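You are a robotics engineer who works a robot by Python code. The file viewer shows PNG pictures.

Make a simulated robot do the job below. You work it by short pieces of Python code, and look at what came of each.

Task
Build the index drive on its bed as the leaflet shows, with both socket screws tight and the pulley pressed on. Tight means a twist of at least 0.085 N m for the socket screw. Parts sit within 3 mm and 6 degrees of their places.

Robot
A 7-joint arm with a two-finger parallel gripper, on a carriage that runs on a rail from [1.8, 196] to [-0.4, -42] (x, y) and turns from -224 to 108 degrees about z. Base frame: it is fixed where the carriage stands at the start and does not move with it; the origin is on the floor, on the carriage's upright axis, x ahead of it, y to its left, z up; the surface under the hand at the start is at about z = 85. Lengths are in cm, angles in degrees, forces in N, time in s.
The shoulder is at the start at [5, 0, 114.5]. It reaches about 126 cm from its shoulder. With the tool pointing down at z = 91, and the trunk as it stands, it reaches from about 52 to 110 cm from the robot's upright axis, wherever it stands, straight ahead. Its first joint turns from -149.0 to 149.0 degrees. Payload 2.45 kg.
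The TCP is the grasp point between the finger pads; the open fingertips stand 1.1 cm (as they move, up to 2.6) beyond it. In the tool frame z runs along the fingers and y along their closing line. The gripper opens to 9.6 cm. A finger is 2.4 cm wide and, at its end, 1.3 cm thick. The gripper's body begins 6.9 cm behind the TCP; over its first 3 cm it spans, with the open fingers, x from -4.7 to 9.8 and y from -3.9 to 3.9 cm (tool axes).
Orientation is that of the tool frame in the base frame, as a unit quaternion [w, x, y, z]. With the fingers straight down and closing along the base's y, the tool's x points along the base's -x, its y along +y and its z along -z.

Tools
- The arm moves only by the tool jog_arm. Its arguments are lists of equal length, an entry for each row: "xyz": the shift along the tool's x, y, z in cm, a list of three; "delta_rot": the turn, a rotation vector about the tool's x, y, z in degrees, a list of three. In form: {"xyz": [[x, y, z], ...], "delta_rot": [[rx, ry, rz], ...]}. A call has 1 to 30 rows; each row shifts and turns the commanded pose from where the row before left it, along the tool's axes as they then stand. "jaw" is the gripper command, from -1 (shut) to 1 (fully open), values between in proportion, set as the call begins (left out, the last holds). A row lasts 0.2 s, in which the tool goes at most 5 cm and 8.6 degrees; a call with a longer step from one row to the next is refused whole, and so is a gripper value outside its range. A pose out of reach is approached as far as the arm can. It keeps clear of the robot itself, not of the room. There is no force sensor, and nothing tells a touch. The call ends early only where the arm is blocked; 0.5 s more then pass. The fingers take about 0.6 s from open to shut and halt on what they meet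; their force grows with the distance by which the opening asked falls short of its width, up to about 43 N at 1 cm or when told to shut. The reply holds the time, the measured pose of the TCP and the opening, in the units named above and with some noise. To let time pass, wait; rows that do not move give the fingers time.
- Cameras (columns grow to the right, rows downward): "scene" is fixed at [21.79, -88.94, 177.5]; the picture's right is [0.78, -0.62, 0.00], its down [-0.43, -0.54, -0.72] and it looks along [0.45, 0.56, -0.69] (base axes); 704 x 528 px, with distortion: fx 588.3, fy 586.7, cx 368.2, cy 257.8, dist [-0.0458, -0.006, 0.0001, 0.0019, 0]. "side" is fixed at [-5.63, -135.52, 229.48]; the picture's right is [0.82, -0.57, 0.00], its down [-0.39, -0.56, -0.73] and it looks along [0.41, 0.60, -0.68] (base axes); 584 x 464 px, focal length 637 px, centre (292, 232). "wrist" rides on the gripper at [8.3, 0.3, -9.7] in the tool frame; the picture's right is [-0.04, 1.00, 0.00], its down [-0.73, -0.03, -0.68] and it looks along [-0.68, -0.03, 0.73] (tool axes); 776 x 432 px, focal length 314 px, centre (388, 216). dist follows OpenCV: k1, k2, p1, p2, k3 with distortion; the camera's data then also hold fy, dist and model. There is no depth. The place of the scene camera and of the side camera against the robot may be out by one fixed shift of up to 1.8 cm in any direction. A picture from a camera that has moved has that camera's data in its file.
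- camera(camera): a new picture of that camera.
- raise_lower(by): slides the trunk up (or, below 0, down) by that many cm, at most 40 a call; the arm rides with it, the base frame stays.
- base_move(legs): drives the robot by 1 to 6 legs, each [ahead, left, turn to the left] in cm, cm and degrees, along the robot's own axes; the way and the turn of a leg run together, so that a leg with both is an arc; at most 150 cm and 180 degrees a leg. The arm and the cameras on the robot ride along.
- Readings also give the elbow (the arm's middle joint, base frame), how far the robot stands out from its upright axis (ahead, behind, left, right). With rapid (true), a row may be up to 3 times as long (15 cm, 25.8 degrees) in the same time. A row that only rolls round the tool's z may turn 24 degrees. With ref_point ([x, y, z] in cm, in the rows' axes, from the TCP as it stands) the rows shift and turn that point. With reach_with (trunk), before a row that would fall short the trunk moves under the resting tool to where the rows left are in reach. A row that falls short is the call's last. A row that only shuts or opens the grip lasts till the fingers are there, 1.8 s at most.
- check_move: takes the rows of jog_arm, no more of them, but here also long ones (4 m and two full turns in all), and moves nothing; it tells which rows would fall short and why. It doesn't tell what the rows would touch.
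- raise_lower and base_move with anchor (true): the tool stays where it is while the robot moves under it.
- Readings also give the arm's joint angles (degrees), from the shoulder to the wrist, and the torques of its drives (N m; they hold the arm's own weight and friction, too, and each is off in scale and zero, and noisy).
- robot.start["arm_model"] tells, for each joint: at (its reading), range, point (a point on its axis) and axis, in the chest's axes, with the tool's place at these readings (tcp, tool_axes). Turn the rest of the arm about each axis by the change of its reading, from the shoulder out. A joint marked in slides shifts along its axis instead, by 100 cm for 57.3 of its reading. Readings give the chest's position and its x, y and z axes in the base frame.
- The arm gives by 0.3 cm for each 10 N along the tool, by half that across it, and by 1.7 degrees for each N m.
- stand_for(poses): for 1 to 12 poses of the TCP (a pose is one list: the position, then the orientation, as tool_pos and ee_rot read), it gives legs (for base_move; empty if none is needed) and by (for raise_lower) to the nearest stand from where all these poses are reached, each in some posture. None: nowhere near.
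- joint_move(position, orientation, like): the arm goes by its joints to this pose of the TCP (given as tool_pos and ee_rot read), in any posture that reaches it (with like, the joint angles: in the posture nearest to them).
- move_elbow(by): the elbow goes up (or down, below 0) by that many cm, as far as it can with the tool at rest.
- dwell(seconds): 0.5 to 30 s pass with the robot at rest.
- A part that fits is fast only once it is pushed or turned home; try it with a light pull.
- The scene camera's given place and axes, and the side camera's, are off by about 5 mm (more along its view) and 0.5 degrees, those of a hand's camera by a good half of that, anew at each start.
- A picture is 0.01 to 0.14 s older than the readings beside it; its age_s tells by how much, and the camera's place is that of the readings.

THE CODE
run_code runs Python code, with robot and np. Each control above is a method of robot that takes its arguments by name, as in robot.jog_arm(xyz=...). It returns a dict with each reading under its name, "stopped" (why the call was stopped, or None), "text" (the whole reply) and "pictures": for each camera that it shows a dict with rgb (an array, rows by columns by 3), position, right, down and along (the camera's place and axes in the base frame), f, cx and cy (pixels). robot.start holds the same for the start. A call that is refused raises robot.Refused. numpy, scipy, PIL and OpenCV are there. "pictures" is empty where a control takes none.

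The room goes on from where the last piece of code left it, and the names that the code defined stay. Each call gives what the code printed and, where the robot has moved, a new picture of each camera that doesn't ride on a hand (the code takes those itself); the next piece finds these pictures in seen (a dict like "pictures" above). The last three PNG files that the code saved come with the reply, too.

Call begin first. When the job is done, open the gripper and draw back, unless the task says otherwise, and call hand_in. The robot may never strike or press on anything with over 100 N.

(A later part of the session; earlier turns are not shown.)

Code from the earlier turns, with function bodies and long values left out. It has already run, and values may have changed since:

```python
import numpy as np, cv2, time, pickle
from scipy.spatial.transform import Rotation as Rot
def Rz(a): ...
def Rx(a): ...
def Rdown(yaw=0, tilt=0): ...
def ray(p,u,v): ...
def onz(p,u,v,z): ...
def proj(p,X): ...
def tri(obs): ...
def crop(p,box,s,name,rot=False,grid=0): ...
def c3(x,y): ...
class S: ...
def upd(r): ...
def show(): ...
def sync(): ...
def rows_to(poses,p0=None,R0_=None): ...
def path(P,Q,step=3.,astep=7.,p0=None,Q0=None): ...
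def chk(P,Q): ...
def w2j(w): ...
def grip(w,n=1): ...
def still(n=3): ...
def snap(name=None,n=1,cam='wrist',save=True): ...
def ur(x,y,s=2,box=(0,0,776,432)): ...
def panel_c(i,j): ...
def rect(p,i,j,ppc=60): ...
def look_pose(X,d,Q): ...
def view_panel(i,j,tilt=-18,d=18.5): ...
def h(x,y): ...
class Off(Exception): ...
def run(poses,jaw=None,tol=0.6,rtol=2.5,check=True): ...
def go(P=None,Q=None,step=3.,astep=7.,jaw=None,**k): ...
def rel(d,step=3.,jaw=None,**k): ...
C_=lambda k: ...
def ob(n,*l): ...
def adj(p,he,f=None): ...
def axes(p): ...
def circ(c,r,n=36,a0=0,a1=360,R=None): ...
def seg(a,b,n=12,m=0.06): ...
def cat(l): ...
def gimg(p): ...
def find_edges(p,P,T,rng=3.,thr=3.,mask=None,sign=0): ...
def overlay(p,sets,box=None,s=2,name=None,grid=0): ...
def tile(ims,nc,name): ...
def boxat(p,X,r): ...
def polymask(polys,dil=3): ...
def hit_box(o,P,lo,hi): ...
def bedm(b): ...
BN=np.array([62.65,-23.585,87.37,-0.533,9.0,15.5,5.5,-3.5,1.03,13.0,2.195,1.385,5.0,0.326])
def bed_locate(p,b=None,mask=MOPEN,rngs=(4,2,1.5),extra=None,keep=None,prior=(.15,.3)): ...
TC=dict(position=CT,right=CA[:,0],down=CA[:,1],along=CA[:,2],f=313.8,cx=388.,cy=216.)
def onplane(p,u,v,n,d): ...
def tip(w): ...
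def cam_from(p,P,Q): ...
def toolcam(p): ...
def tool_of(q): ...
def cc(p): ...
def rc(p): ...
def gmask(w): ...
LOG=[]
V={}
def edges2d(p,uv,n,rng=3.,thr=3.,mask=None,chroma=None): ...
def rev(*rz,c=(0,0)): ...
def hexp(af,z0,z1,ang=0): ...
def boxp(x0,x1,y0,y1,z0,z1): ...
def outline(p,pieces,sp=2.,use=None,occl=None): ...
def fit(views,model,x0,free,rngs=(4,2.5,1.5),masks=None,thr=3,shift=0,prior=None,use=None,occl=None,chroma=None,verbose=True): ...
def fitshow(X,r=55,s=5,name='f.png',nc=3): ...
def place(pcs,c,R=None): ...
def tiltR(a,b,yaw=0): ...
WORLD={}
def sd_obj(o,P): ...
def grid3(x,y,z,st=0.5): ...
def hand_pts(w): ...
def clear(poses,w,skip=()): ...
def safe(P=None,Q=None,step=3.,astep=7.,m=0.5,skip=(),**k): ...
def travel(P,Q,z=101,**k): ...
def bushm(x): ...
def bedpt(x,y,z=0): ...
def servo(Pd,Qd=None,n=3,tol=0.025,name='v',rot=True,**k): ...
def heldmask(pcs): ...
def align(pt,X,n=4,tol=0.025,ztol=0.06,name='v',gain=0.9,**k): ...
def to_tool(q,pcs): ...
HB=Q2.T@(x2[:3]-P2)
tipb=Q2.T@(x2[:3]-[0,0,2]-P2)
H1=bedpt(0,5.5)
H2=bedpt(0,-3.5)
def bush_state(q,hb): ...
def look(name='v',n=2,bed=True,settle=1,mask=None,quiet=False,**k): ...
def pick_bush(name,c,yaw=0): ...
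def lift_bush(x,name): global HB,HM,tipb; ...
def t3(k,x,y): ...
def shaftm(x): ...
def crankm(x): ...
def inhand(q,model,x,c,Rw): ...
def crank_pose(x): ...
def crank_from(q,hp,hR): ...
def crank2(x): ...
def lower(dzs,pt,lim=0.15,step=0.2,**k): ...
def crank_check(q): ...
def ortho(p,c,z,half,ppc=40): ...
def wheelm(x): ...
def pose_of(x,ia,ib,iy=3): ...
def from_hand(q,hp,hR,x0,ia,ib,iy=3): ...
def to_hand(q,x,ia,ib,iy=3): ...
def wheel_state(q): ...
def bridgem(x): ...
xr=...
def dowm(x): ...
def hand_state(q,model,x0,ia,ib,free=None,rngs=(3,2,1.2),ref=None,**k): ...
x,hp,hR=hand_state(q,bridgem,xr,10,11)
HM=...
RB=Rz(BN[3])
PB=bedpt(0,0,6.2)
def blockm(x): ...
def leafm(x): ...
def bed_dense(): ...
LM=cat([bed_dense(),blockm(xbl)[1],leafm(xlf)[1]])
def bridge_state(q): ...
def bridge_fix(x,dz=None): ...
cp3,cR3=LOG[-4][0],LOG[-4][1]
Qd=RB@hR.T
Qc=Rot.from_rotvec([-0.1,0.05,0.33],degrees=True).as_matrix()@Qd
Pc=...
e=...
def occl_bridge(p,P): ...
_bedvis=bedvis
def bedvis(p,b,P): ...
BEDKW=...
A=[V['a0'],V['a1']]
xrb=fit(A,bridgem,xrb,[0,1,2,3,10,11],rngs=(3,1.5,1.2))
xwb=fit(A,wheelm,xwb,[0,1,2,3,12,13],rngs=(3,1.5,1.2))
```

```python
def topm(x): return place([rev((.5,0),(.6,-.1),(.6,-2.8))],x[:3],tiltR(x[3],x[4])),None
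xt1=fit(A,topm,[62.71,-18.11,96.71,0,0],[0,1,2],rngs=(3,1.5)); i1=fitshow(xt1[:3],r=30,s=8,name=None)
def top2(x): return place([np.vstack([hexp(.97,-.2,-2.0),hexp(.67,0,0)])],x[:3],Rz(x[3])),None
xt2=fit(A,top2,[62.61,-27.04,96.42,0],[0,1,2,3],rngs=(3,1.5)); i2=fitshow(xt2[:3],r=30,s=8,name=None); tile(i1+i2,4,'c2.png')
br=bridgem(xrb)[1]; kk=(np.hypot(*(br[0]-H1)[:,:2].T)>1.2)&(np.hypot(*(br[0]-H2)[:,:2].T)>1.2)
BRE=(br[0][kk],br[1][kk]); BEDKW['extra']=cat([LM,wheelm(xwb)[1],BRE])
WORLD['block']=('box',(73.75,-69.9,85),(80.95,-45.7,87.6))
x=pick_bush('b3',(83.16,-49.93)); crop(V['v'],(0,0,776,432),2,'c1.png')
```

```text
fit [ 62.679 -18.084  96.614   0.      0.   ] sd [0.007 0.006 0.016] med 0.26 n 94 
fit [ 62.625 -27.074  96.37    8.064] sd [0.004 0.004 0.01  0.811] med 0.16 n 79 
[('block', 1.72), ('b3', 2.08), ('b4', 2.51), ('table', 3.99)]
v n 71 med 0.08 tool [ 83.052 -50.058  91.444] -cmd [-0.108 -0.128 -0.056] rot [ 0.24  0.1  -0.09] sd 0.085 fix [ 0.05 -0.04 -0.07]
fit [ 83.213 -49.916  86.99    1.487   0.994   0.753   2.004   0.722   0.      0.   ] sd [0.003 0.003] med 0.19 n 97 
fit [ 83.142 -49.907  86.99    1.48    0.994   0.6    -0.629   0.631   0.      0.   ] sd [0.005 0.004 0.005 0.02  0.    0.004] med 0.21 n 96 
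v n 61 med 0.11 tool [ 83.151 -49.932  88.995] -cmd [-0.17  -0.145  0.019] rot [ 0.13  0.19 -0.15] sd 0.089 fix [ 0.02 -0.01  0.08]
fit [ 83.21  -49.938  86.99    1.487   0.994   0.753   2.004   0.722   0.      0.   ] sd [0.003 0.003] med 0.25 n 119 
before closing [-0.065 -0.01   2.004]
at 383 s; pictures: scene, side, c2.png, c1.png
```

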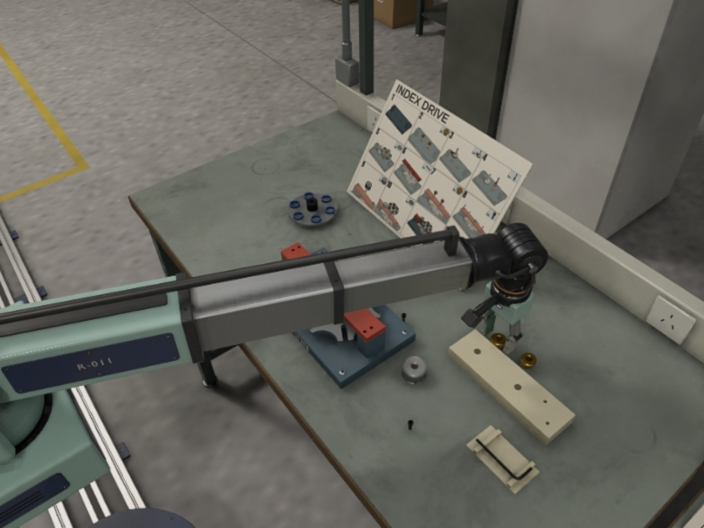

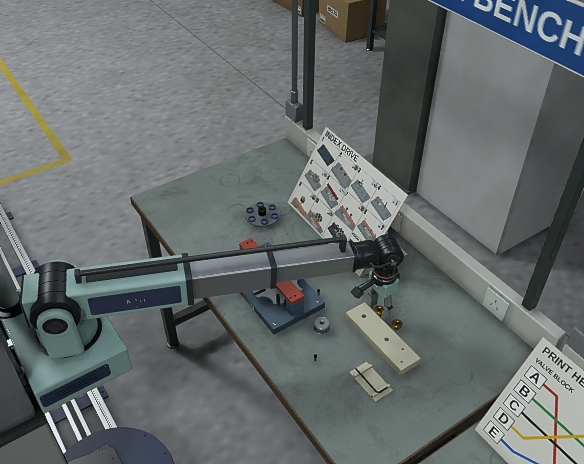

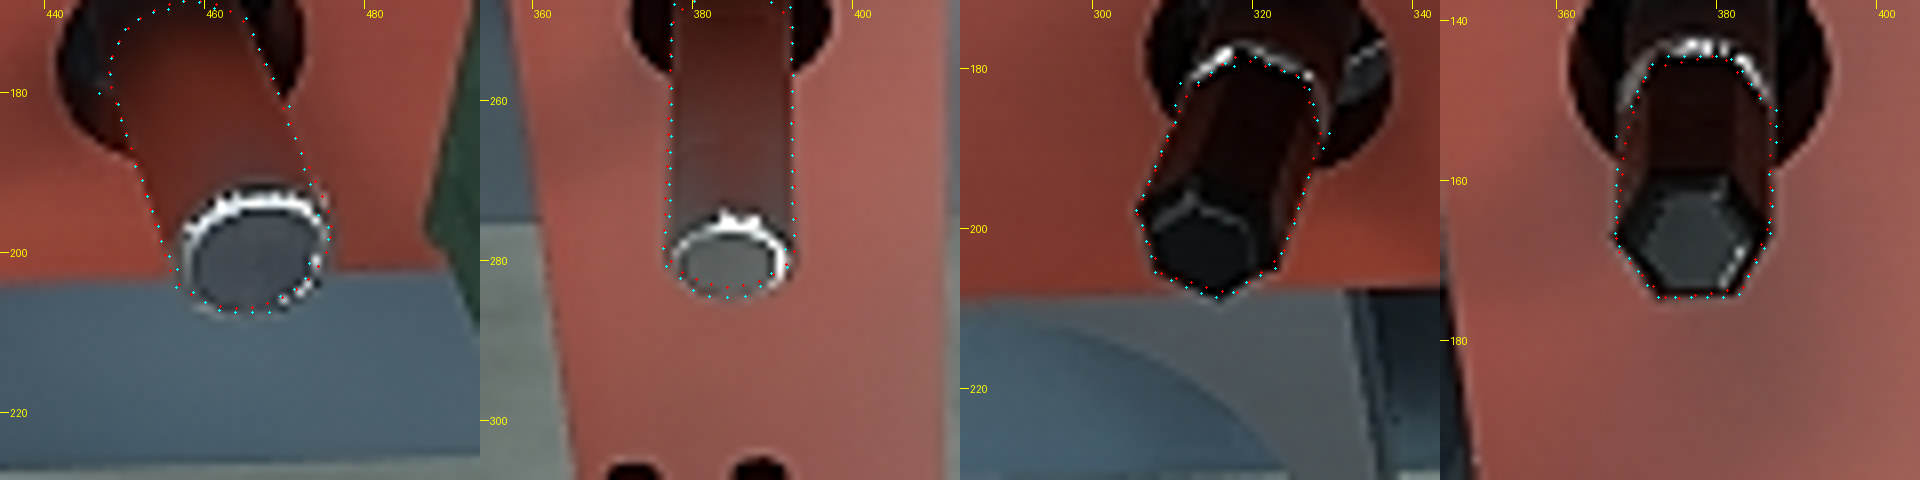

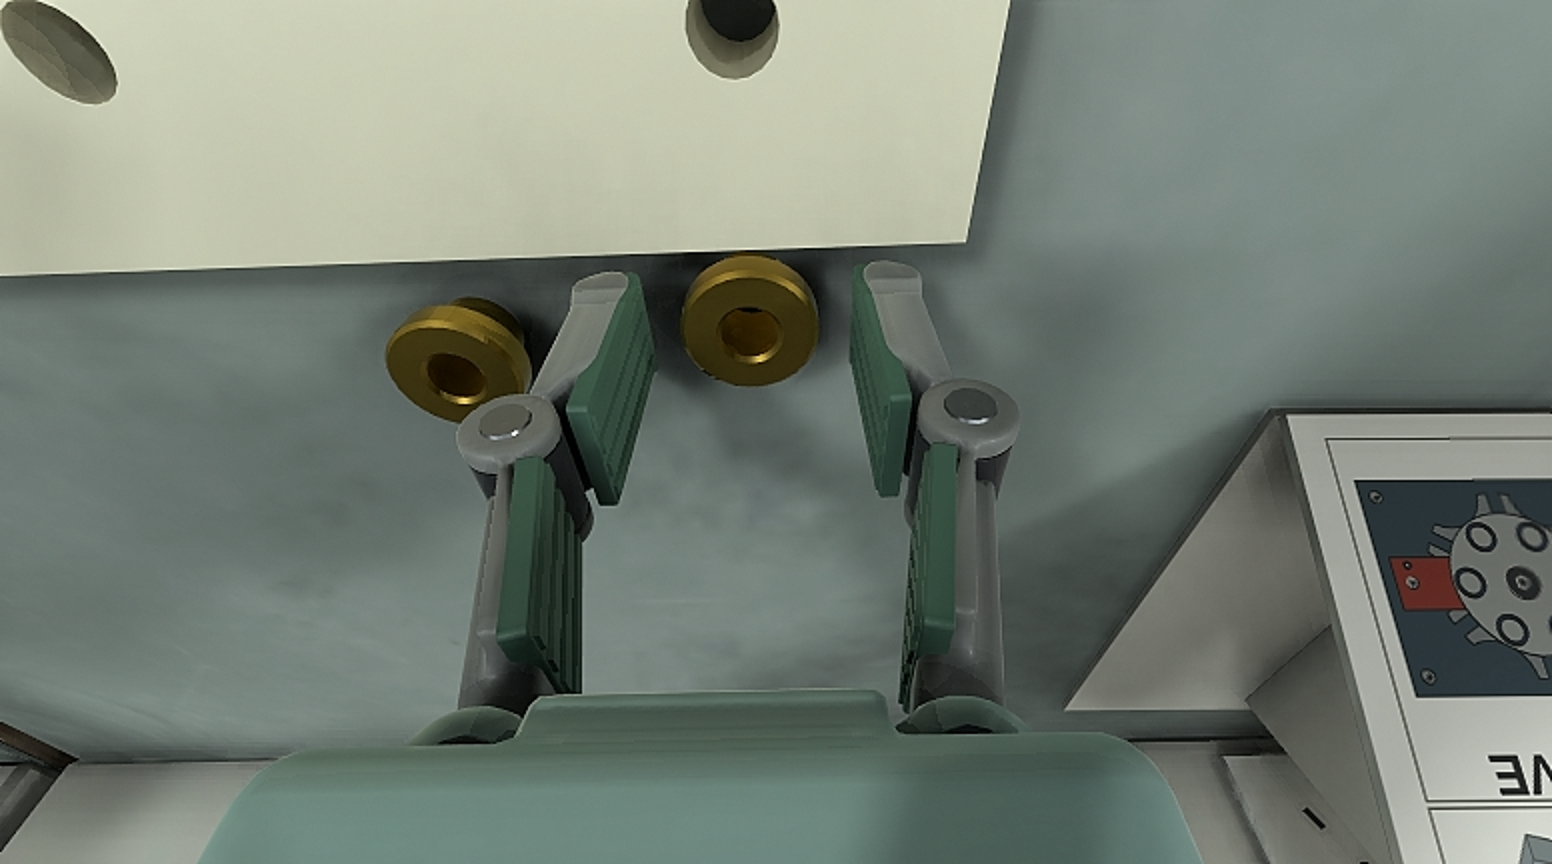

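```python
def lift_bush(x,name):
    global HB,HM,tipb
    grip(3.4); grip(2.0); q=look(); x1=fit([q],bushm,x,[0,1]); P,Q=tool_of(q); hb=Q.T@(x1[:3]-P); print('w',S.w,'in hand',hb)
    rel([0,0,1.0],step=0.5); rel([0,0,4],step=1.5); WORLD.pop(name,None)
    q2=look(); P2,Q2=tool_of(q2); x2=x1.copy(); x2[:3]=P2+Q2@hb
    x2=fit([q2],bushm,x2,[0,1,2]); HB=Q2.T@(x2[:3]-P2); print('in hand',HB); assert np.abs(HB-hb).max()<0.2
    HM=heldmask(to_tool(q2,bushm(x2)[0])); tipb=HB+[0,0,2]
def approach(pt,X,Q,up=0.8,n=6,tol=0.045,lag=(0,0,-0.1),**k):
    Pc=np.array(X)-Q@pt-np.array(lag)
    for i in range(n):
        go(Pc+[0,0,up],Q,step=1.5); go(Pc,Q,step=.3)
        q=look(quiet=True,**k); P,Q1=tool_of(q); e=np.array(X)-(P+Q1@pt); print('   miss',e,'n',q['nok'],'sd %.3f'%np.sqrt(np.diag(q['cov']))[:3].max(),'rot',Rot.from_matrix(Q1@Q.T).as_rotvec(degrees=True).round(2))
        if np.hypot(*e[:2])<tol: return q
        assert np.abs(e).max()<0.6
        Pc=Pc+e*(0.8 if i==0 else 0.5)
    raise Off('not lined up')
lift_bush(x,'b3')
Q=Rdown(0,0); T1=np.array([62.69,-18.085,96.7])
print(travel(T1+[0,0,2]-Q@tipb,Q,z=103)); q=look(mask=HM); bush_state(q,HB)
q=approach(tipb,T1+[0,0,.35],Q,mask=HM); bush_state(q,HB)
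overlay(q,[(q['E'],'yellow')],name='c1.png')
```

```text
v n 61 med 0.10 tool [ 83.169 -49.91   88.954] -cmd [-0.152 -0.123 -0.022] rot [ 0.21  0.09 -0.11] sd 0.082 fix [0.05 0.01 0.03]
fit [ 83.201 -49.925  86.99    1.487   0.994   0.753   2.004   0.722   0.      0.   ] sd [0.003 0.003] med 0.13 n 87 
w 2.99 in hand [-0.035 -0.022  1.964]
v n 79 med 0.14 tool [ 83.264 -49.86   93.809] -cmd [-0.058 -0.073 -0.167] rot [ 0.31  0.07 -0.06] sd 0.078 fix [-0.   -0.03 -0.08]
fit [ 83.31  -49.868  91.831   1.487   0.994   0.753   2.004   0.722   0.      0.   ] sd [0.009 0.003 0.013] med 0.09 n 87 
in hand [-0.049 -0.019  1.978]
[('crankshaft', 3.38), ('shaft', 6.13), ('bridge', 6.48), ('postL', 7.6)]
v n 455 med 0.13 tool [ 62.708 -18.152 102.631] -cmd [ 0.067 -0.086 -0.047] rot [ 0.19 -0.09 -0.07] sd 0.006 fix [ 0.01 -0.04 -0.01]
   bush top [ 62.759 -18.162 100.655] in hand [-0.047 -0.017  1.977] tq [-1.05 20.45  5.7   4.12]
   miss [-0.014  0.01  -0.008] n 429 sd 0.006 rot [ 0.19 -0.07 -0.07]
   bush top [ 62.702 -18.099  99.061] in hand [-0.049 -0.017  1.976] tq [-1.36 21.39  5.04  2.93]
at 394 s; pictures: scene, side, c1.png
```

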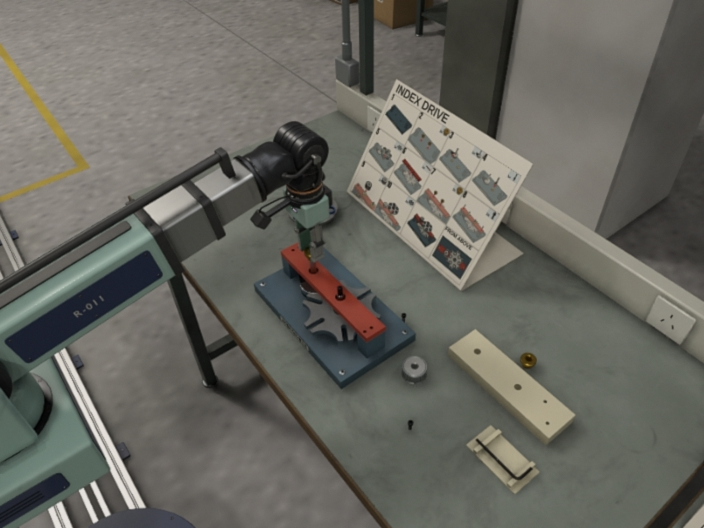

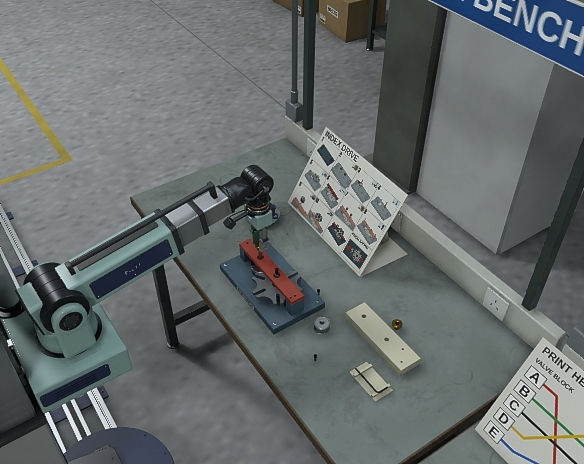

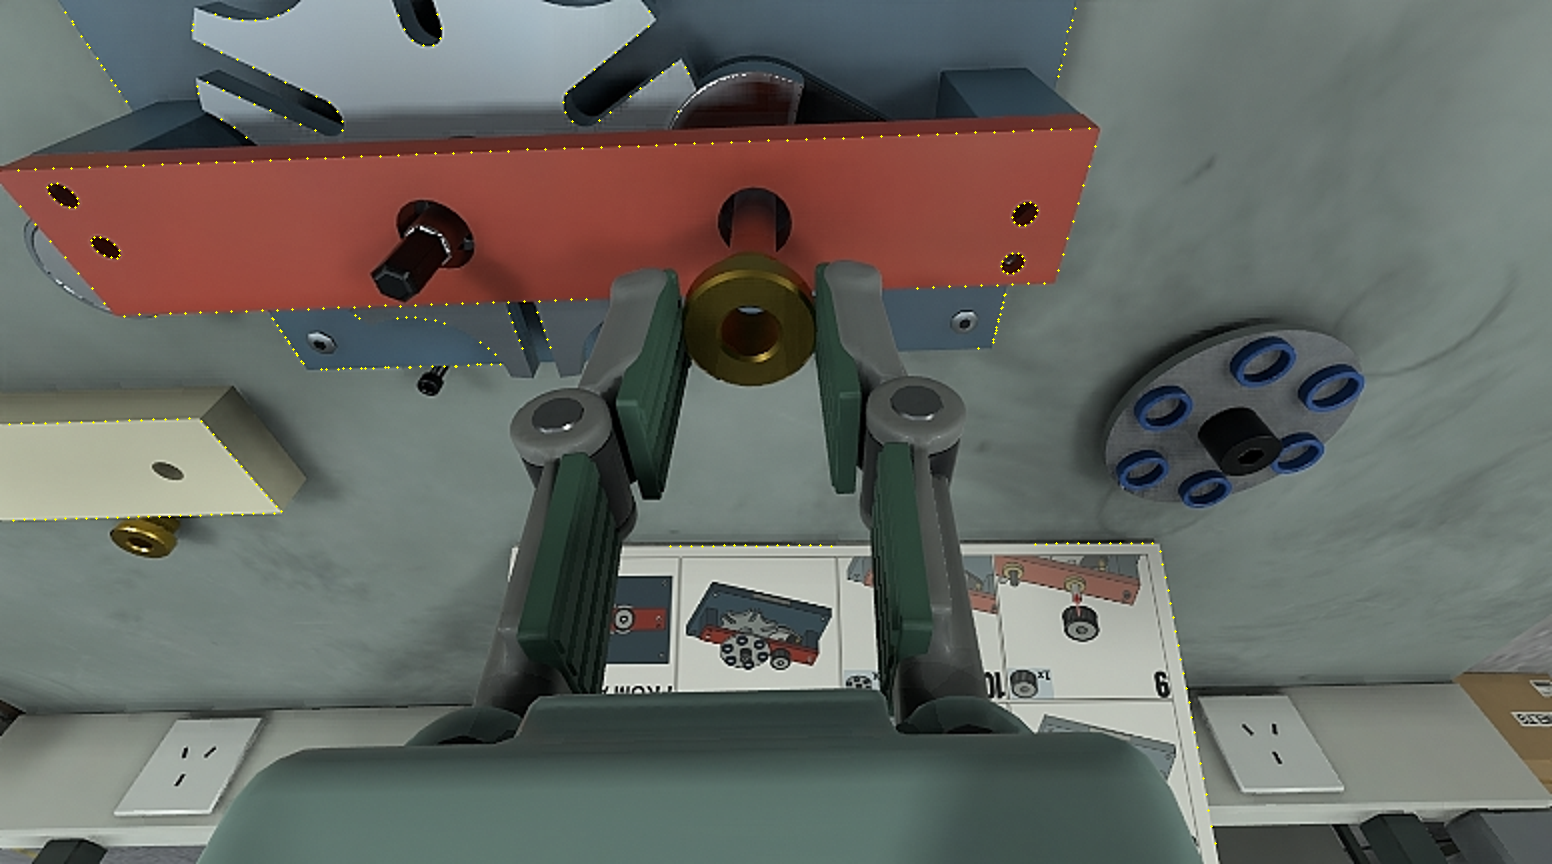

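```python
q=lower([.45,.3,.5,.8,.7,.5,.3,.3,.4,.3,.2,.2,.2],tipb,mask=HM,lim=0.08); x=bush_state(q,HB)
crop(q,(250,60,530,260),4,'c1.png',grid=20)
```

```text
pt [ 62.703 -18.098  96.637] lag [ 0.008 -0.026 -0.063] rot [ 0.2  -0.07 -0.07] n 427 tq [-1.8 20.8  4.   2.8 -0.2  0.4]
pt [ 62.64  -18.09   96.299] lag [-0.057 -0.018 -0.101] rot [ 0.19 -0.1  -0.07] n 420 tq [-2.2 20.6  4.   3.  -0.2  0.2]
pt [ 62.646 -18.089  95.837] lag [-0.05  -0.017 -0.064] rot [ 0.19 -0.08 -0.07] n 427 tq [-1.  20.5  4.1  2.8 -0.2  0.4]
pt [ 62.649 -18.09   95.077] lag [-0.046 -0.018 -0.023] rot [ 0.19 -0.08 -0.07] n 411 tq [-1.5 20.9  2.9  2.7 -0.2  0.3]
pt [ 62.663 -18.094  94.333] lag [-0.033 -0.022 -0.067] rot [ 0.19 -0.08 -0.07] n 397 tq [-1.7 20.6  2.6  2.2 -0.2  0.3]
pt [ 62.671 -18.096  93.794] lag [-0.024 -0.024 -0.106] rot [ 0.19 -0.08 -0.08] n 382 tq [-1.2 21.5  2.4  1.7 -0.2  0.4]
pt [ 62.673 -18.098  93.573] lag [-0.023 -0.026 -0.027] rot [ 0.2  -0.09 -0.07] n 374 tq [-1.3 21.   2.3  1.7 -0.2  0.3]
pt [ 62.675 -18.1    93.244] lag [-0.021 -0.029 -0.056] rot [ 0.2  -0.08 -0.07] n 369 tq [-1.2 21.2  2.5  1.1 -0.2  0.3]
pt [ 62.678 -18.102  92.821] lag [-0.018 -0.031 -0.079] rot [ 0.2  -0.08 -0.08] n 363 tq [-1.5 20.3  1.8  0.8 -0.2  0.4]
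pt [ 62.662 -18.117  92.521] lag [-0.031 -0.047 -0.079] rot [ 0.22 -0.05 -0.1 ] n 359 tq [-1.4 20.2  1.7  0.9 -0.4  0.3]
pt [ 62.667 -18.115  92.391] lag [-0.027 -0.045 -0.009] rot [ 0.23 -0.06 -0.1 ] n 362 tq [-1.  19.1  1.2  0.3 -0.2  0.4]
pt [ 62.668 -18.116  92.391] lag [-0.029 -0.048  0.191] rot [ 0.24 -0.11 -0.1 ] n 361 tq [-1.4 15.4  0.2 -0.4 -0.3  0.2]
   bush top [ 62.985 -18.157  93.941] in hand [-0.368 -0.053  2.429] tq [-1.39 15.38  0.22 -0.44]
at 410 s; pictures: scene, side, c1.png
```

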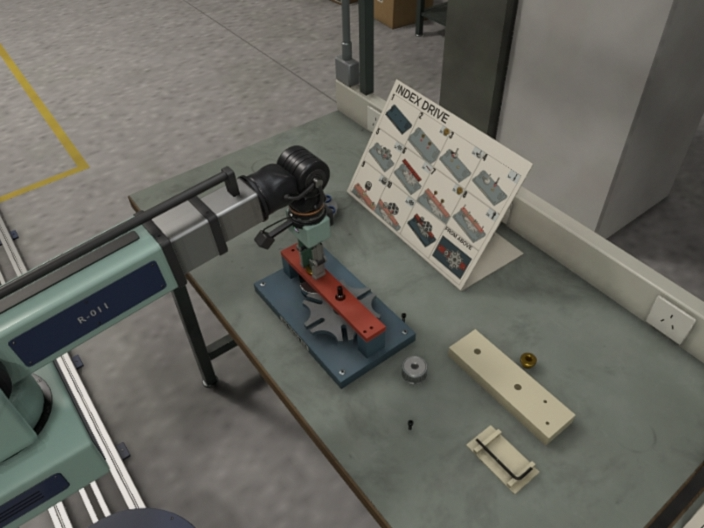

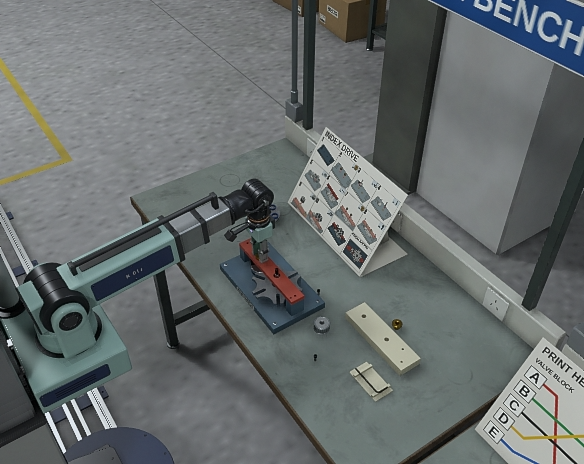

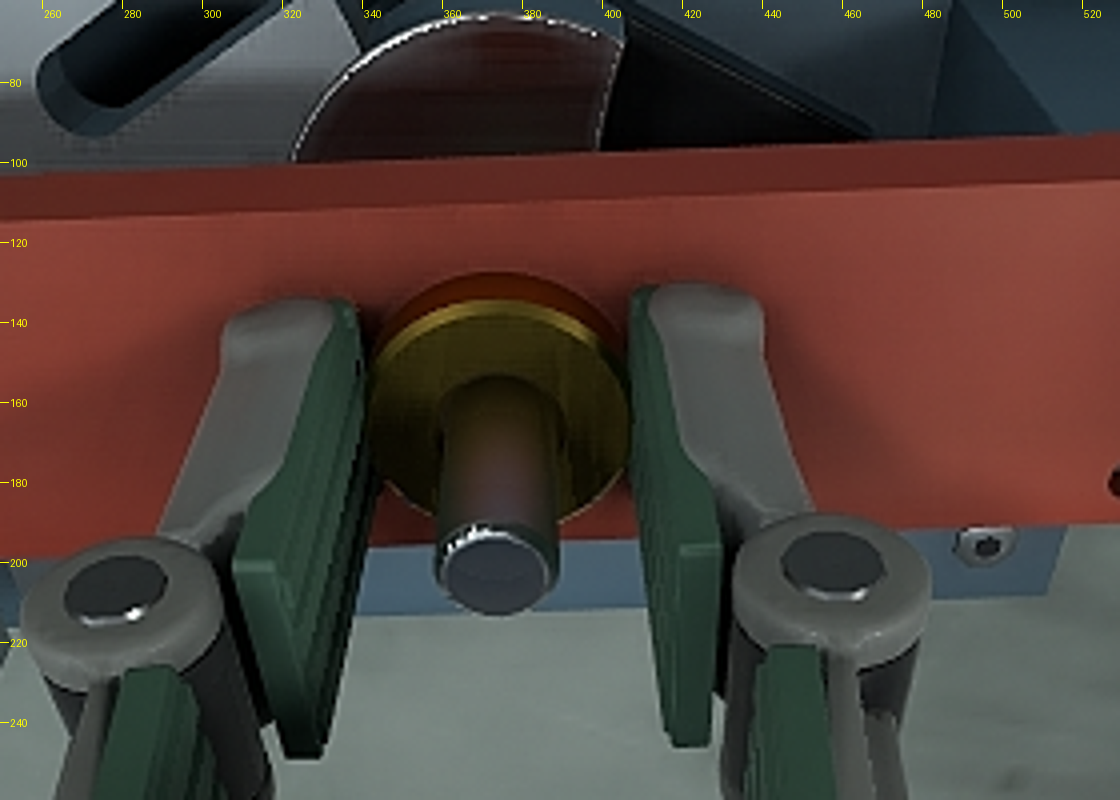

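```python
rel([0,0,-.2],step=.2); rel([0,0,.45],step=.2); grip(4.4); rel([0,0,1],step=.5); rel([0,0,5],step=2)
WORLD['bush3']=('cyl',H1[:2],1.5,93.5,94.4)
safe([S.cp[0],S.cp[1],103]); safe([83.9,-56.6,103],step=4)
x=pick_bush('b4',(83.9,-56.6)); P,Q1=tool_of(V['v']); assert np.abs((Q1.T@(x[:3]-P)-[0,0,2.0])).max()<0.2
lift_bush(x,'b4')
Q=Rdown(0,0); T2=np.array([62.625,-27.074,96.42])
print(travel(T2+[0,0,2]-Q@tipb,Q,z=103)); q=look(mask=HM); bush_state(q,HB)
q=approach(tipb,T2+[0,0,.35],Q,mask=HM); bush_state(q,HB)
crop(q,(250,60,530,260),4,'c1.png',grid=20)
```

```text
[('b4', 2.07), ('block', 2.23), ('table', 3.99), ('leaflet', 9.0)]
v n 61 med 0.13 tool [ 83.687 -56.776  91.424] -cmd [-0.213 -0.176 -0.076] rot [ 0.09 -0.   -0.12] sd 0.027 fix [-0.01 -0.1   0.11]
fit [ 84.078 -56.712  86.99    1.487   0.994   0.753   2.004   0.722   0.      0.   ] sd [0.003 0.003] med 0.16 n 94 
fit [ 84.015 -56.704  86.99    1.463   0.994   0.011   1.923   0.626   0.      0.   ] sd [0.005 0.003 0.005 0.015 0.018 0.004] med 0.17 n 108 
v n 45 med 0.15 tool [ 84.115 -56.666  88.875] -cmd [-0.176 -0.131 -0.121] rot [ 0.17 -0.21 -0.07] sd 0.116 fix [0.03 0.01 0.02]
fit [ 84.075 -56.664  86.99    1.487   0.994   0.753   2.004   0.722   0.      0.   ] sd [0.003 0.003] med 0.18 n 119 
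before closing [ 0.047 -0.003  1.885]
v n 45 med 0.15 tool [ 84.113 -56.669  88.885] -cmd [-0.178 -0.133 -0.111] rot [ 0.17 -0.18 -0.08] sd 0.116 fix [0.04 0.   0.02]
fit [ 84.074 -56.685  86.99    1.487   0.994   0.753   2.004   0.722   0.      0.   ] sd [0.003 0.003] med 0.17 n 84 
w 2.99 in hand [ 0.045 -0.022  1.895]
v n 67 med 0.10 tool [ 84.147 -56.744  93.934] -cmd [-0.144 -0.208 -0.062] rot [ 0.18  0.05 -0.13] sd 0.018 fix [ 0.04 -0.06  0.01]
fit [ 84.119 -56.756  92.005   1.487   0.994   0.753   2.004   0.722   0.      0.   ] sd [0.009 0.003 0.014] med 0.12 n 86 
in hand [ 0.027 -0.019  1.929]
[('shaft', 3.27), ('bridge', 6.15), ('crankshaft', 6.18), ('bush3', 7.08)]
v n 463 med 0.15 tool [ 62.57  -27.062 102.296] -cmd [-0.081 -0.006 -0.053] rot [ 0.14 -0.15 -0.12] sd 0.006 fix [-0.06  0.02 -0.05]
   bush top [ 62.545 -27.074 100.374] in hand [ 0.03  -0.017  1.921] tq [-1.3  20.88  5.83  4.18]
   miss [0.071 0.    0.008] n 453 sd 0.006 rot [ 0.15 -0.14 -0.11]
   miss [-0.086 -0.014  0.003] n 442 sd 0.006 rot [ 0.15 -0.14 -0.11]
   miss [0.007 0.029 0.031] n 446 sd 0.006 rot [ 0.16 -0.15 -0.11]
   bush top [ 62.599 -27.106  98.763] in hand [ 0.04  -0.016  1.905] tq [-1.68 21.35  4.75  2.6 ]
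at 438 s; pictures: scene, side, c1.png
```

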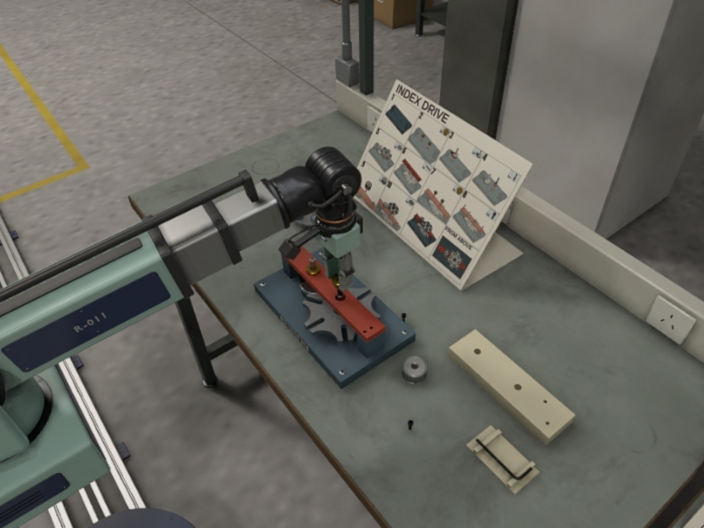

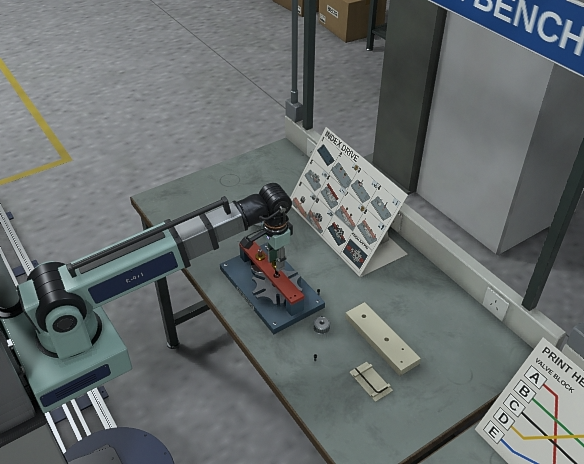

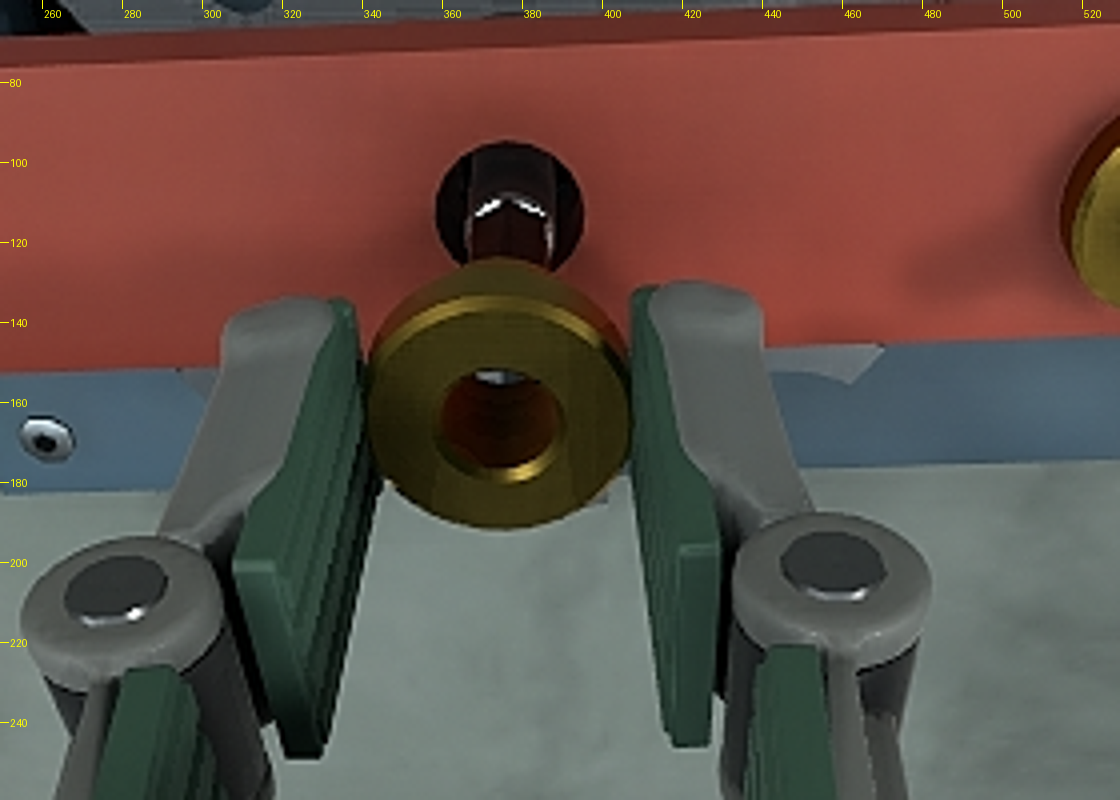

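```python
q=lower([.45,.3,.7,.7,.35,.3,.3,.3,.4,.3,.2,.2,.2],tipb,mask=HM,lim=0.08)
crop(q,(250,60,530,260),4,'c1.png',grid=20)
```

```text
pt [ 62.55  -27.038  96.317] lag [-0.1    0.033 -0.111] rot [ 0.15 -0.15 -0.12] n 449 tq [-1.4 21.   4.1  2.9 -0.2  0.3]
pt [ 62.61  -27.085  96.005] lag [-0.039 -0.015 -0.123] rot [ 0.16 -0.16 -0.11] n 446 tq [-1.6 21.5  3.9  2.9 -0.2  0.3]
pt [ 62.614 -27.088  95.254] lag [-0.036 -0.019 -0.174] rot [ 0.17 -0.15 -0.11] n 457 tq [-1.  21.   3.4  2.3 -0.2  0.3]
pt [ 62.623 -27.095  94.617] lag [-0.026 -0.025 -0.111] rot [ 0.16 -0.15 -0.11] n 459 tq [-1.4 21.   2.7  1.7 -0.2  0.4]
pt [ 62.596 -27.062  94.279] lag [-0.053  0.007 -0.099] rot [ 0.17 -0.15 -0.11] n 458 tq [-1.4 21.2  3.1  2.  -0.2  0.3]
pt [ 62.614 -27.064  93.97 ] lag [-0.037  0.005 -0.108] rot [ 0.17 -0.17 -0.1 ] n 461 tq [-1.5 21.   2.9  1.3 -0.2  0.2]
pt [ 62.617 -27.067  93.658] lag [-0.032  0.002 -0.12 ] rot [ 0.18 -0.15 -0.11] n 458 tq [-1.5 20.9  2.8  1.6 -0.2  0.3]
pt [ 62.619 -27.066  93.346] lag [-0.03   0.003 -0.132] rot [ 0.17 -0.14 -0.11] n 459 tq [-1.5 21.   2.9  1.4 -0.2  0.3]
pt [ 62.62  -27.069  93.011] lag [-0.028  0.    -0.067] rot [ 0.17 -0.13 -0.11] n 462 tq [-1.7 20.8  2.3  1.2 -0.2  0.3]
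pt [ 62.626 -27.069  92.708] lag [-0.022  0.001 -0.07 ] rot [ 0.17 -0.14 -0.11] n 459 tq [-1.8 21.   2.   0.8 -0.1  0.3]
pt [ 62.629 -27.072  92.484] lag [-0.019 -0.003 -0.094] rot [ 0.17 -0.14 -0.11] n 461 tq [-1.2 21.2  1.9  0.9 -0.2  0.4]
pt [ 62.631 -27.071  92.376] lag [-0.018 -0.003 -0.002] rot [ 0.19 -0.16 -0.11] n 456 tq [-1.6 19.2  1.4  0.1 -0.2  0.4]
pt [ 62.632 -27.07   92.376] lag [-0.02  -0.002  0.198] rot [ 0.19 -0.19 -0.11] n 457 tq [-1.3 16.4  0.7 -0.2 -0.2  0.4]
at 454 s; pictures: scene, side, c1.png
```

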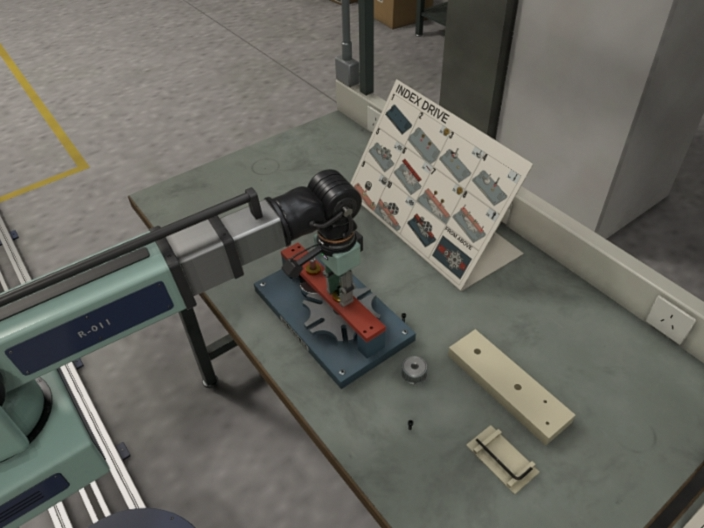

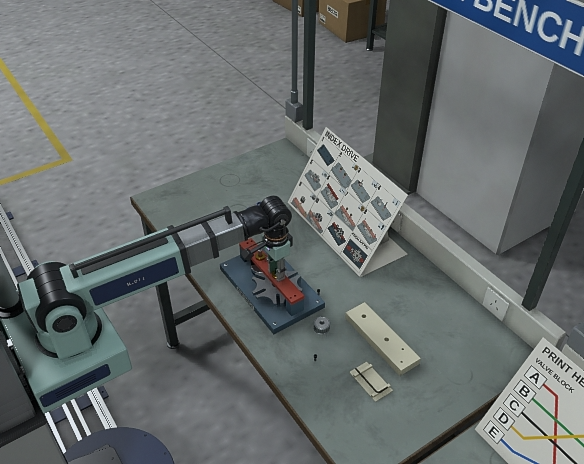

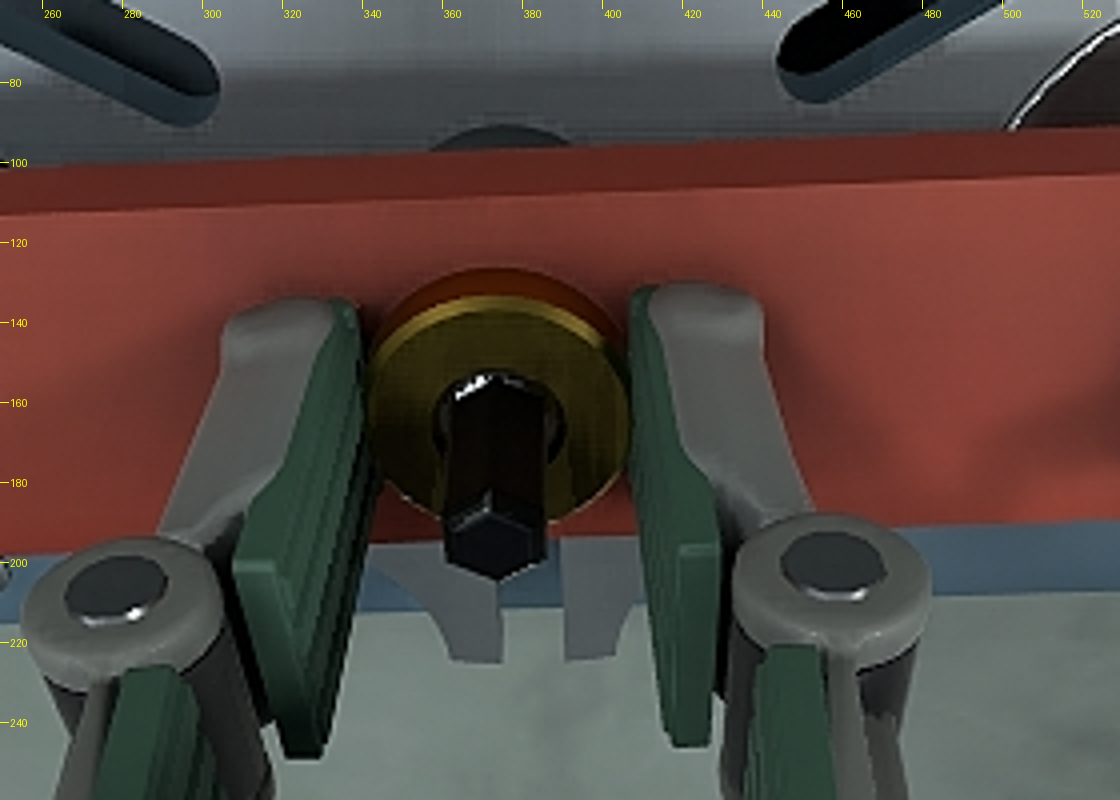

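```python
rel([0,0,-.2],step=.2); rel([0,0,.45],step=.2); grip(4.4); rel([0,0,1],step=.5); rel([0,0,5],step=2)
WORLD['bush4']=('cyl',H2[:2],1.5,93.5,94.4)
grip(6); cs=np.array([57.94,-52.88,86.3])
for k,(yaw,tilt,d) in enumerate([(0,-8,18),(60,0,18)]):
    Q=Rdown(yaw,tilt); P=look_pose(cs,d,Q)+Rz(yaw)@[1,0,0]; print(P,travel(P,Q,z=102 if k==0 else 94,m=1.)); look('s%d'%k,n=4)
def screwm(x):
    cx,cy,zt,ang,rh,hh,rs,L,a,b=x; T=tiltR(a,b,ang)
    return place([rev((rh-.05,0),(rh,-.05),(rh,-hh)),rev((rs,-hh),(rs,-L+.05),(rs-.05,-L))],x[:3],T),None
SS=[V['s0'],V['s1']]
xa=fit(SS,screwm,[57.94,-52.88,87.38,0,.5,.6,.3,2.4,0,0],[0,1,2,4,5,6,7],rngs=(4,2,1.2))
i1=fitshow(cs,r=32,s=10,name=None); tile(i1+[crop(v,boxat(v,cs,32),10,None) for v in SS],2,'c1.png')
```

```text
[ 54.612 -52.786  89.214] [('table', 1.78), ('sA', 2.86), ('stand', 5.49), ('pulley', 8.45)]
s0 n 197 med 0.11 tool [ 54.353 -52.75   89.107] -cmd [-0.259  0.036 -0.107] rot [-0.13  0.04 -0.25] sd 0.011 fix [-0.04 -0.02  0.06]
[ 56.419 -55.327  89.788] [('table', 2.5), ('stand', 2.51), ('sA', 2.79), ('leaflet', 9.0)]
s1 n 71 med 0.02 tool [ 56.105 -55.211  89.696] -cmd [-0.314  0.116 -0.091] rot [-0.17  0.12 -0.28] sd 0.111 fix [-0.02  0.01  0.07]
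fit [ 57.981 -52.9    87.405   0.      0.482   0.591   0.293   2.334   0.      0.   ] sd [0.004 0.003 0.008 0.004 0.022 0.003 0.017] med 0.12 n 94
at 467 s; pictures: scene, side, c1.png
```

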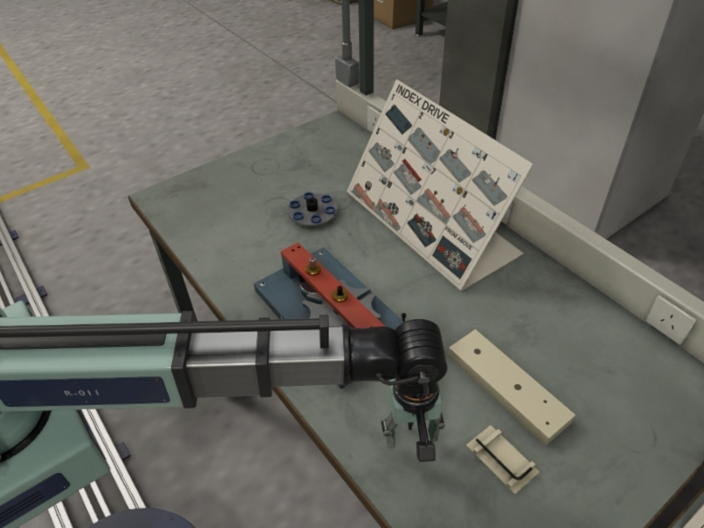

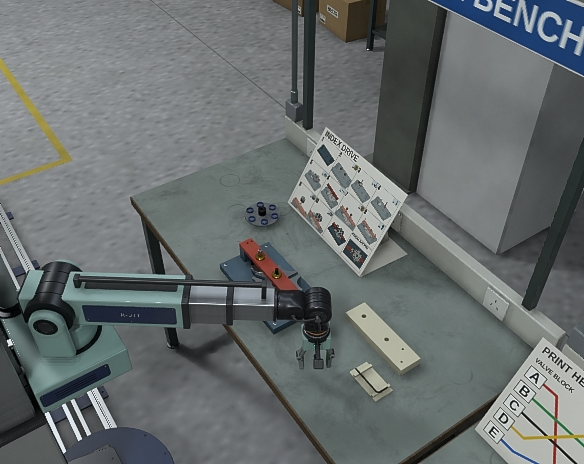

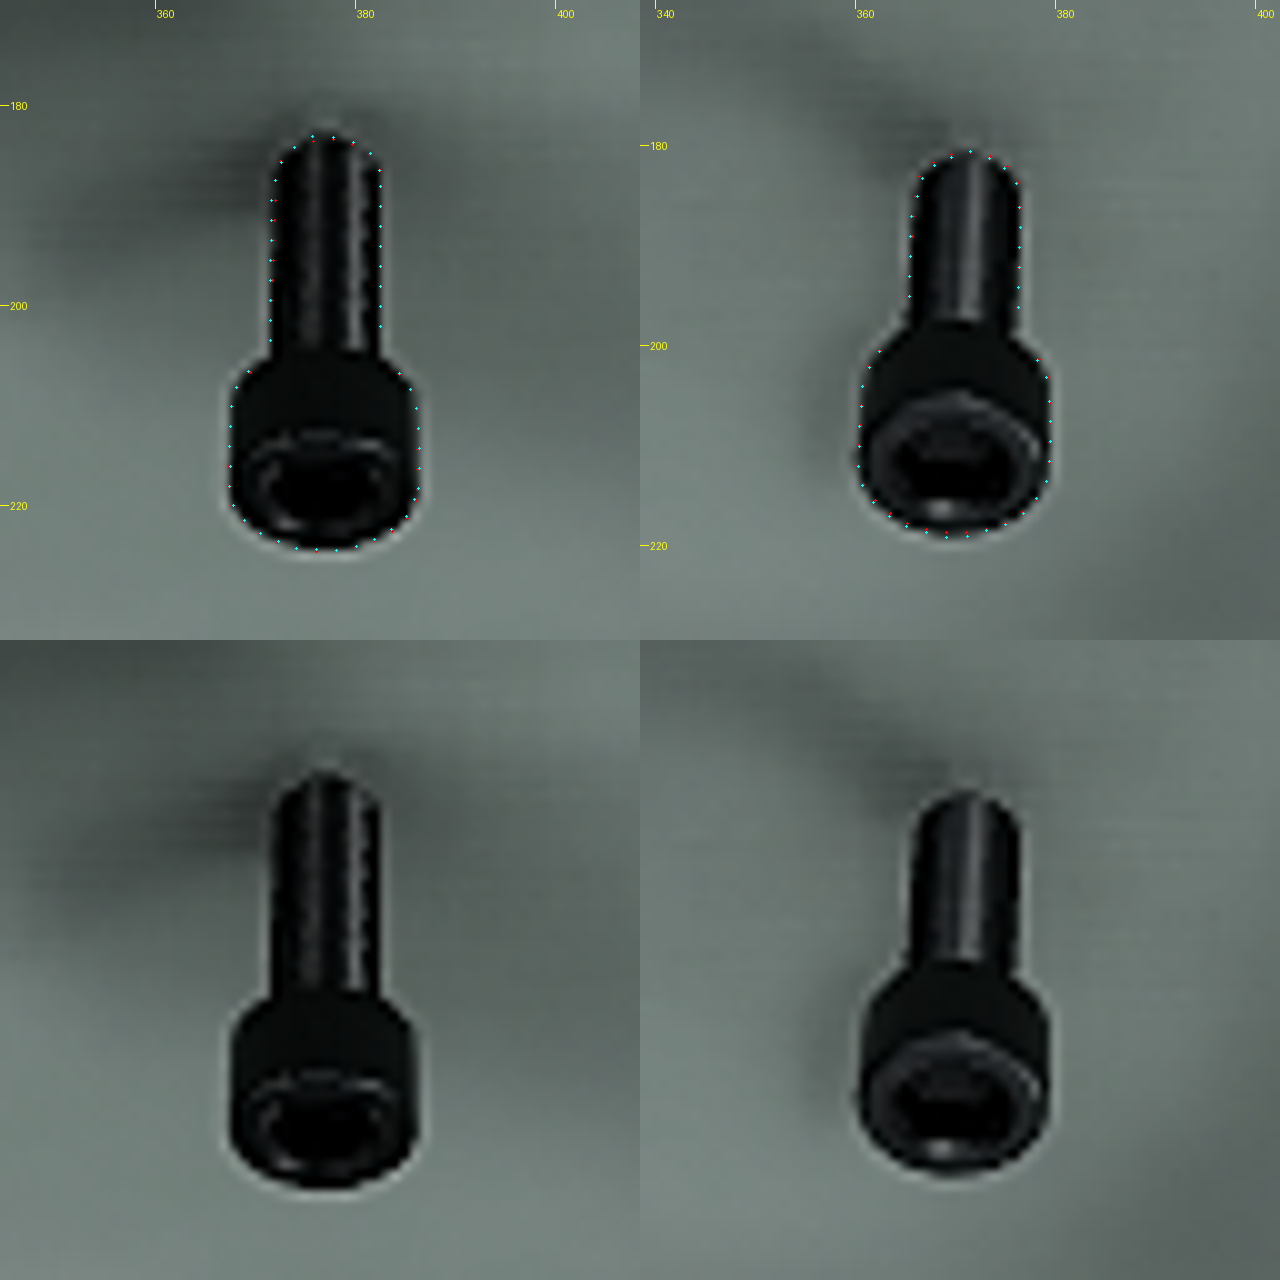

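```python
xa[4:8]=[.488,.6,.293,2.38]
def center_on(x,model,want,Q,tol=(0.06,0.035,0.08),n=6,up=0.5,skip=(),**k):
    for i in range(n):
        q=look(quiet=True); x=fit([q],model,x,[0,1],rngs=(5,2.5,1.2),verbose=False,**k); P,Q1=tool_of(q); a=Q1.T@(x[:3]-P); print('   in hand',a,'part',x[:3],'n',q['nok'])
        e=a-want
        if (np.abs(e)<tol).all(): return x,q
        Pc=S.cp+Q1@e*(1 if i==0 else .7)
        if i>0: go(Pc+[0,0,up],Q)
        safe(Pc,Q,step=.7,m=0.15,skip=skip)
    raise Off('not centred')
Q=Rdown(0,0); grip(2.4); WORLD['sA']=('cyl',xa[:2],.5,85,87.4)
print(travel([xa[0]+.2,xa[1],91.5],Q,z=93))
x,q=center_on(xa,screwm,np.array([0.0,-0.018,2.0]),Q)
fitshow(x[:3],r=50,s=8,name='c1.png')
```

```text
[('sA', 1.65), ('table', 3.9), ('stand', 5.77), ('pulley', 6.71)]
   in hand [ 0.118 -0.046  4.009] part [ 57.965 -52.915  87.405] n 181
   in hand [-0.124  0.023  2.013] part [ 57.958 -52.913  87.405] n 149
   in hand [-0.064 -0.062  2.005] part [ 57.963 -52.916  87.405] n 153
   in hand [-0.008 -0.019  1.951] part [ 57.994 -52.91   87.405] n 147
at 478 s; pictures: scene, side, c1.png
```

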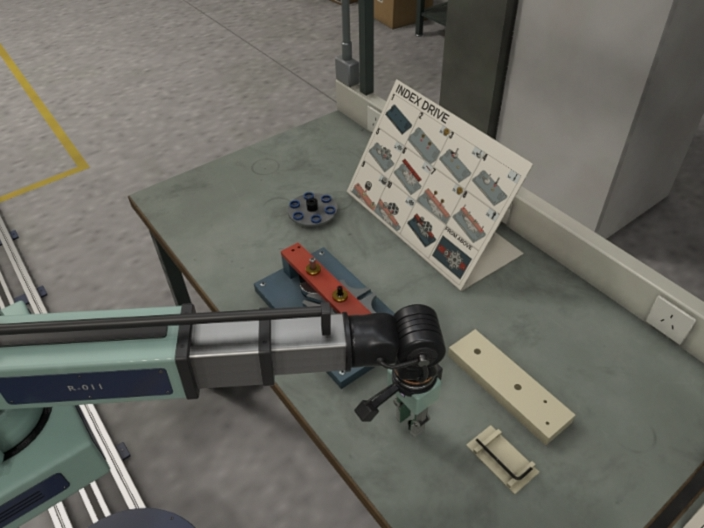

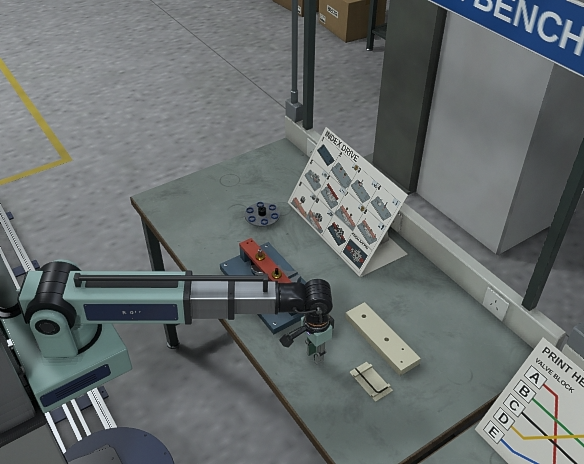

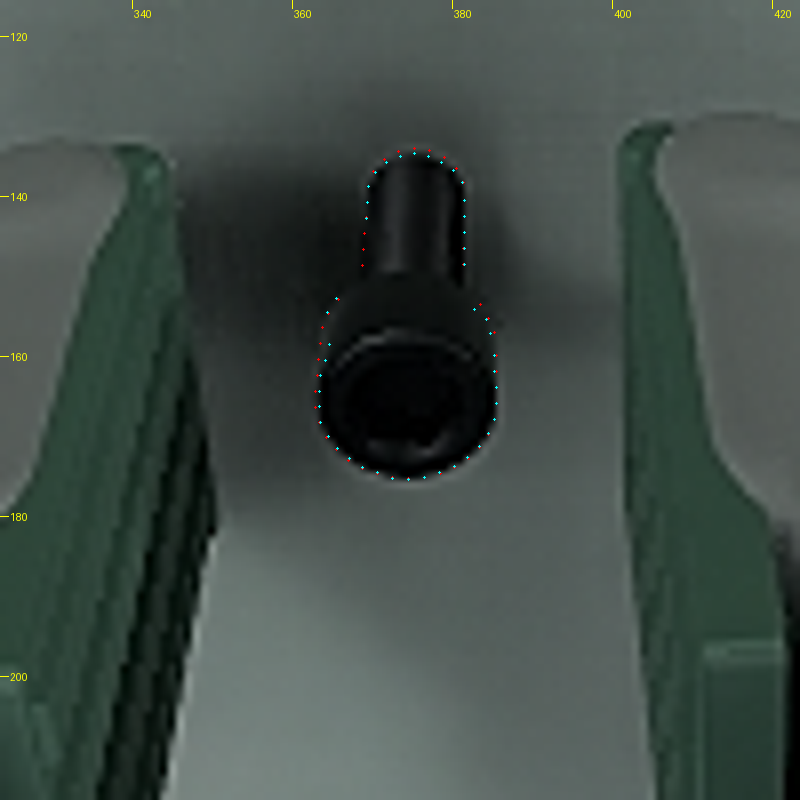

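```python
hp,hR=to_hand(q,x,8,9); qa=q
grip(1.7); grip(1.25); grip(0.2); qb=look(quiet=True); print('w',S.w)
rel([0,0,1],step=.4); rel([0,0,3],step=1.5); q=look(quiet=True,n=3); print('w',S.w)
M0=[np.zeros((432,776),bool)]
x,a,b=hand_state(q,screwm,xa,8,9,free=[0,1],masks=[gmask(1.3)])
tile([overlay(v,[(outline(TC,place(screwm(np.r_[0,0,0,xa[3:8],0,0])[0],hp,hR))[0],'red')],(345,120,405,190),9,grid=10) for v in (qa,qb,q)],3,'c1.png')
```

```text
w 0.98
w 0.98
   part [ 57.988 -52.921  91.475   0.015] tilt [ 0.035 -0.001] in hand [-0.013 -0.018  1.951] turned [0. 0. 0.]
at 483 s; pictures: scene, side, c1.png
```

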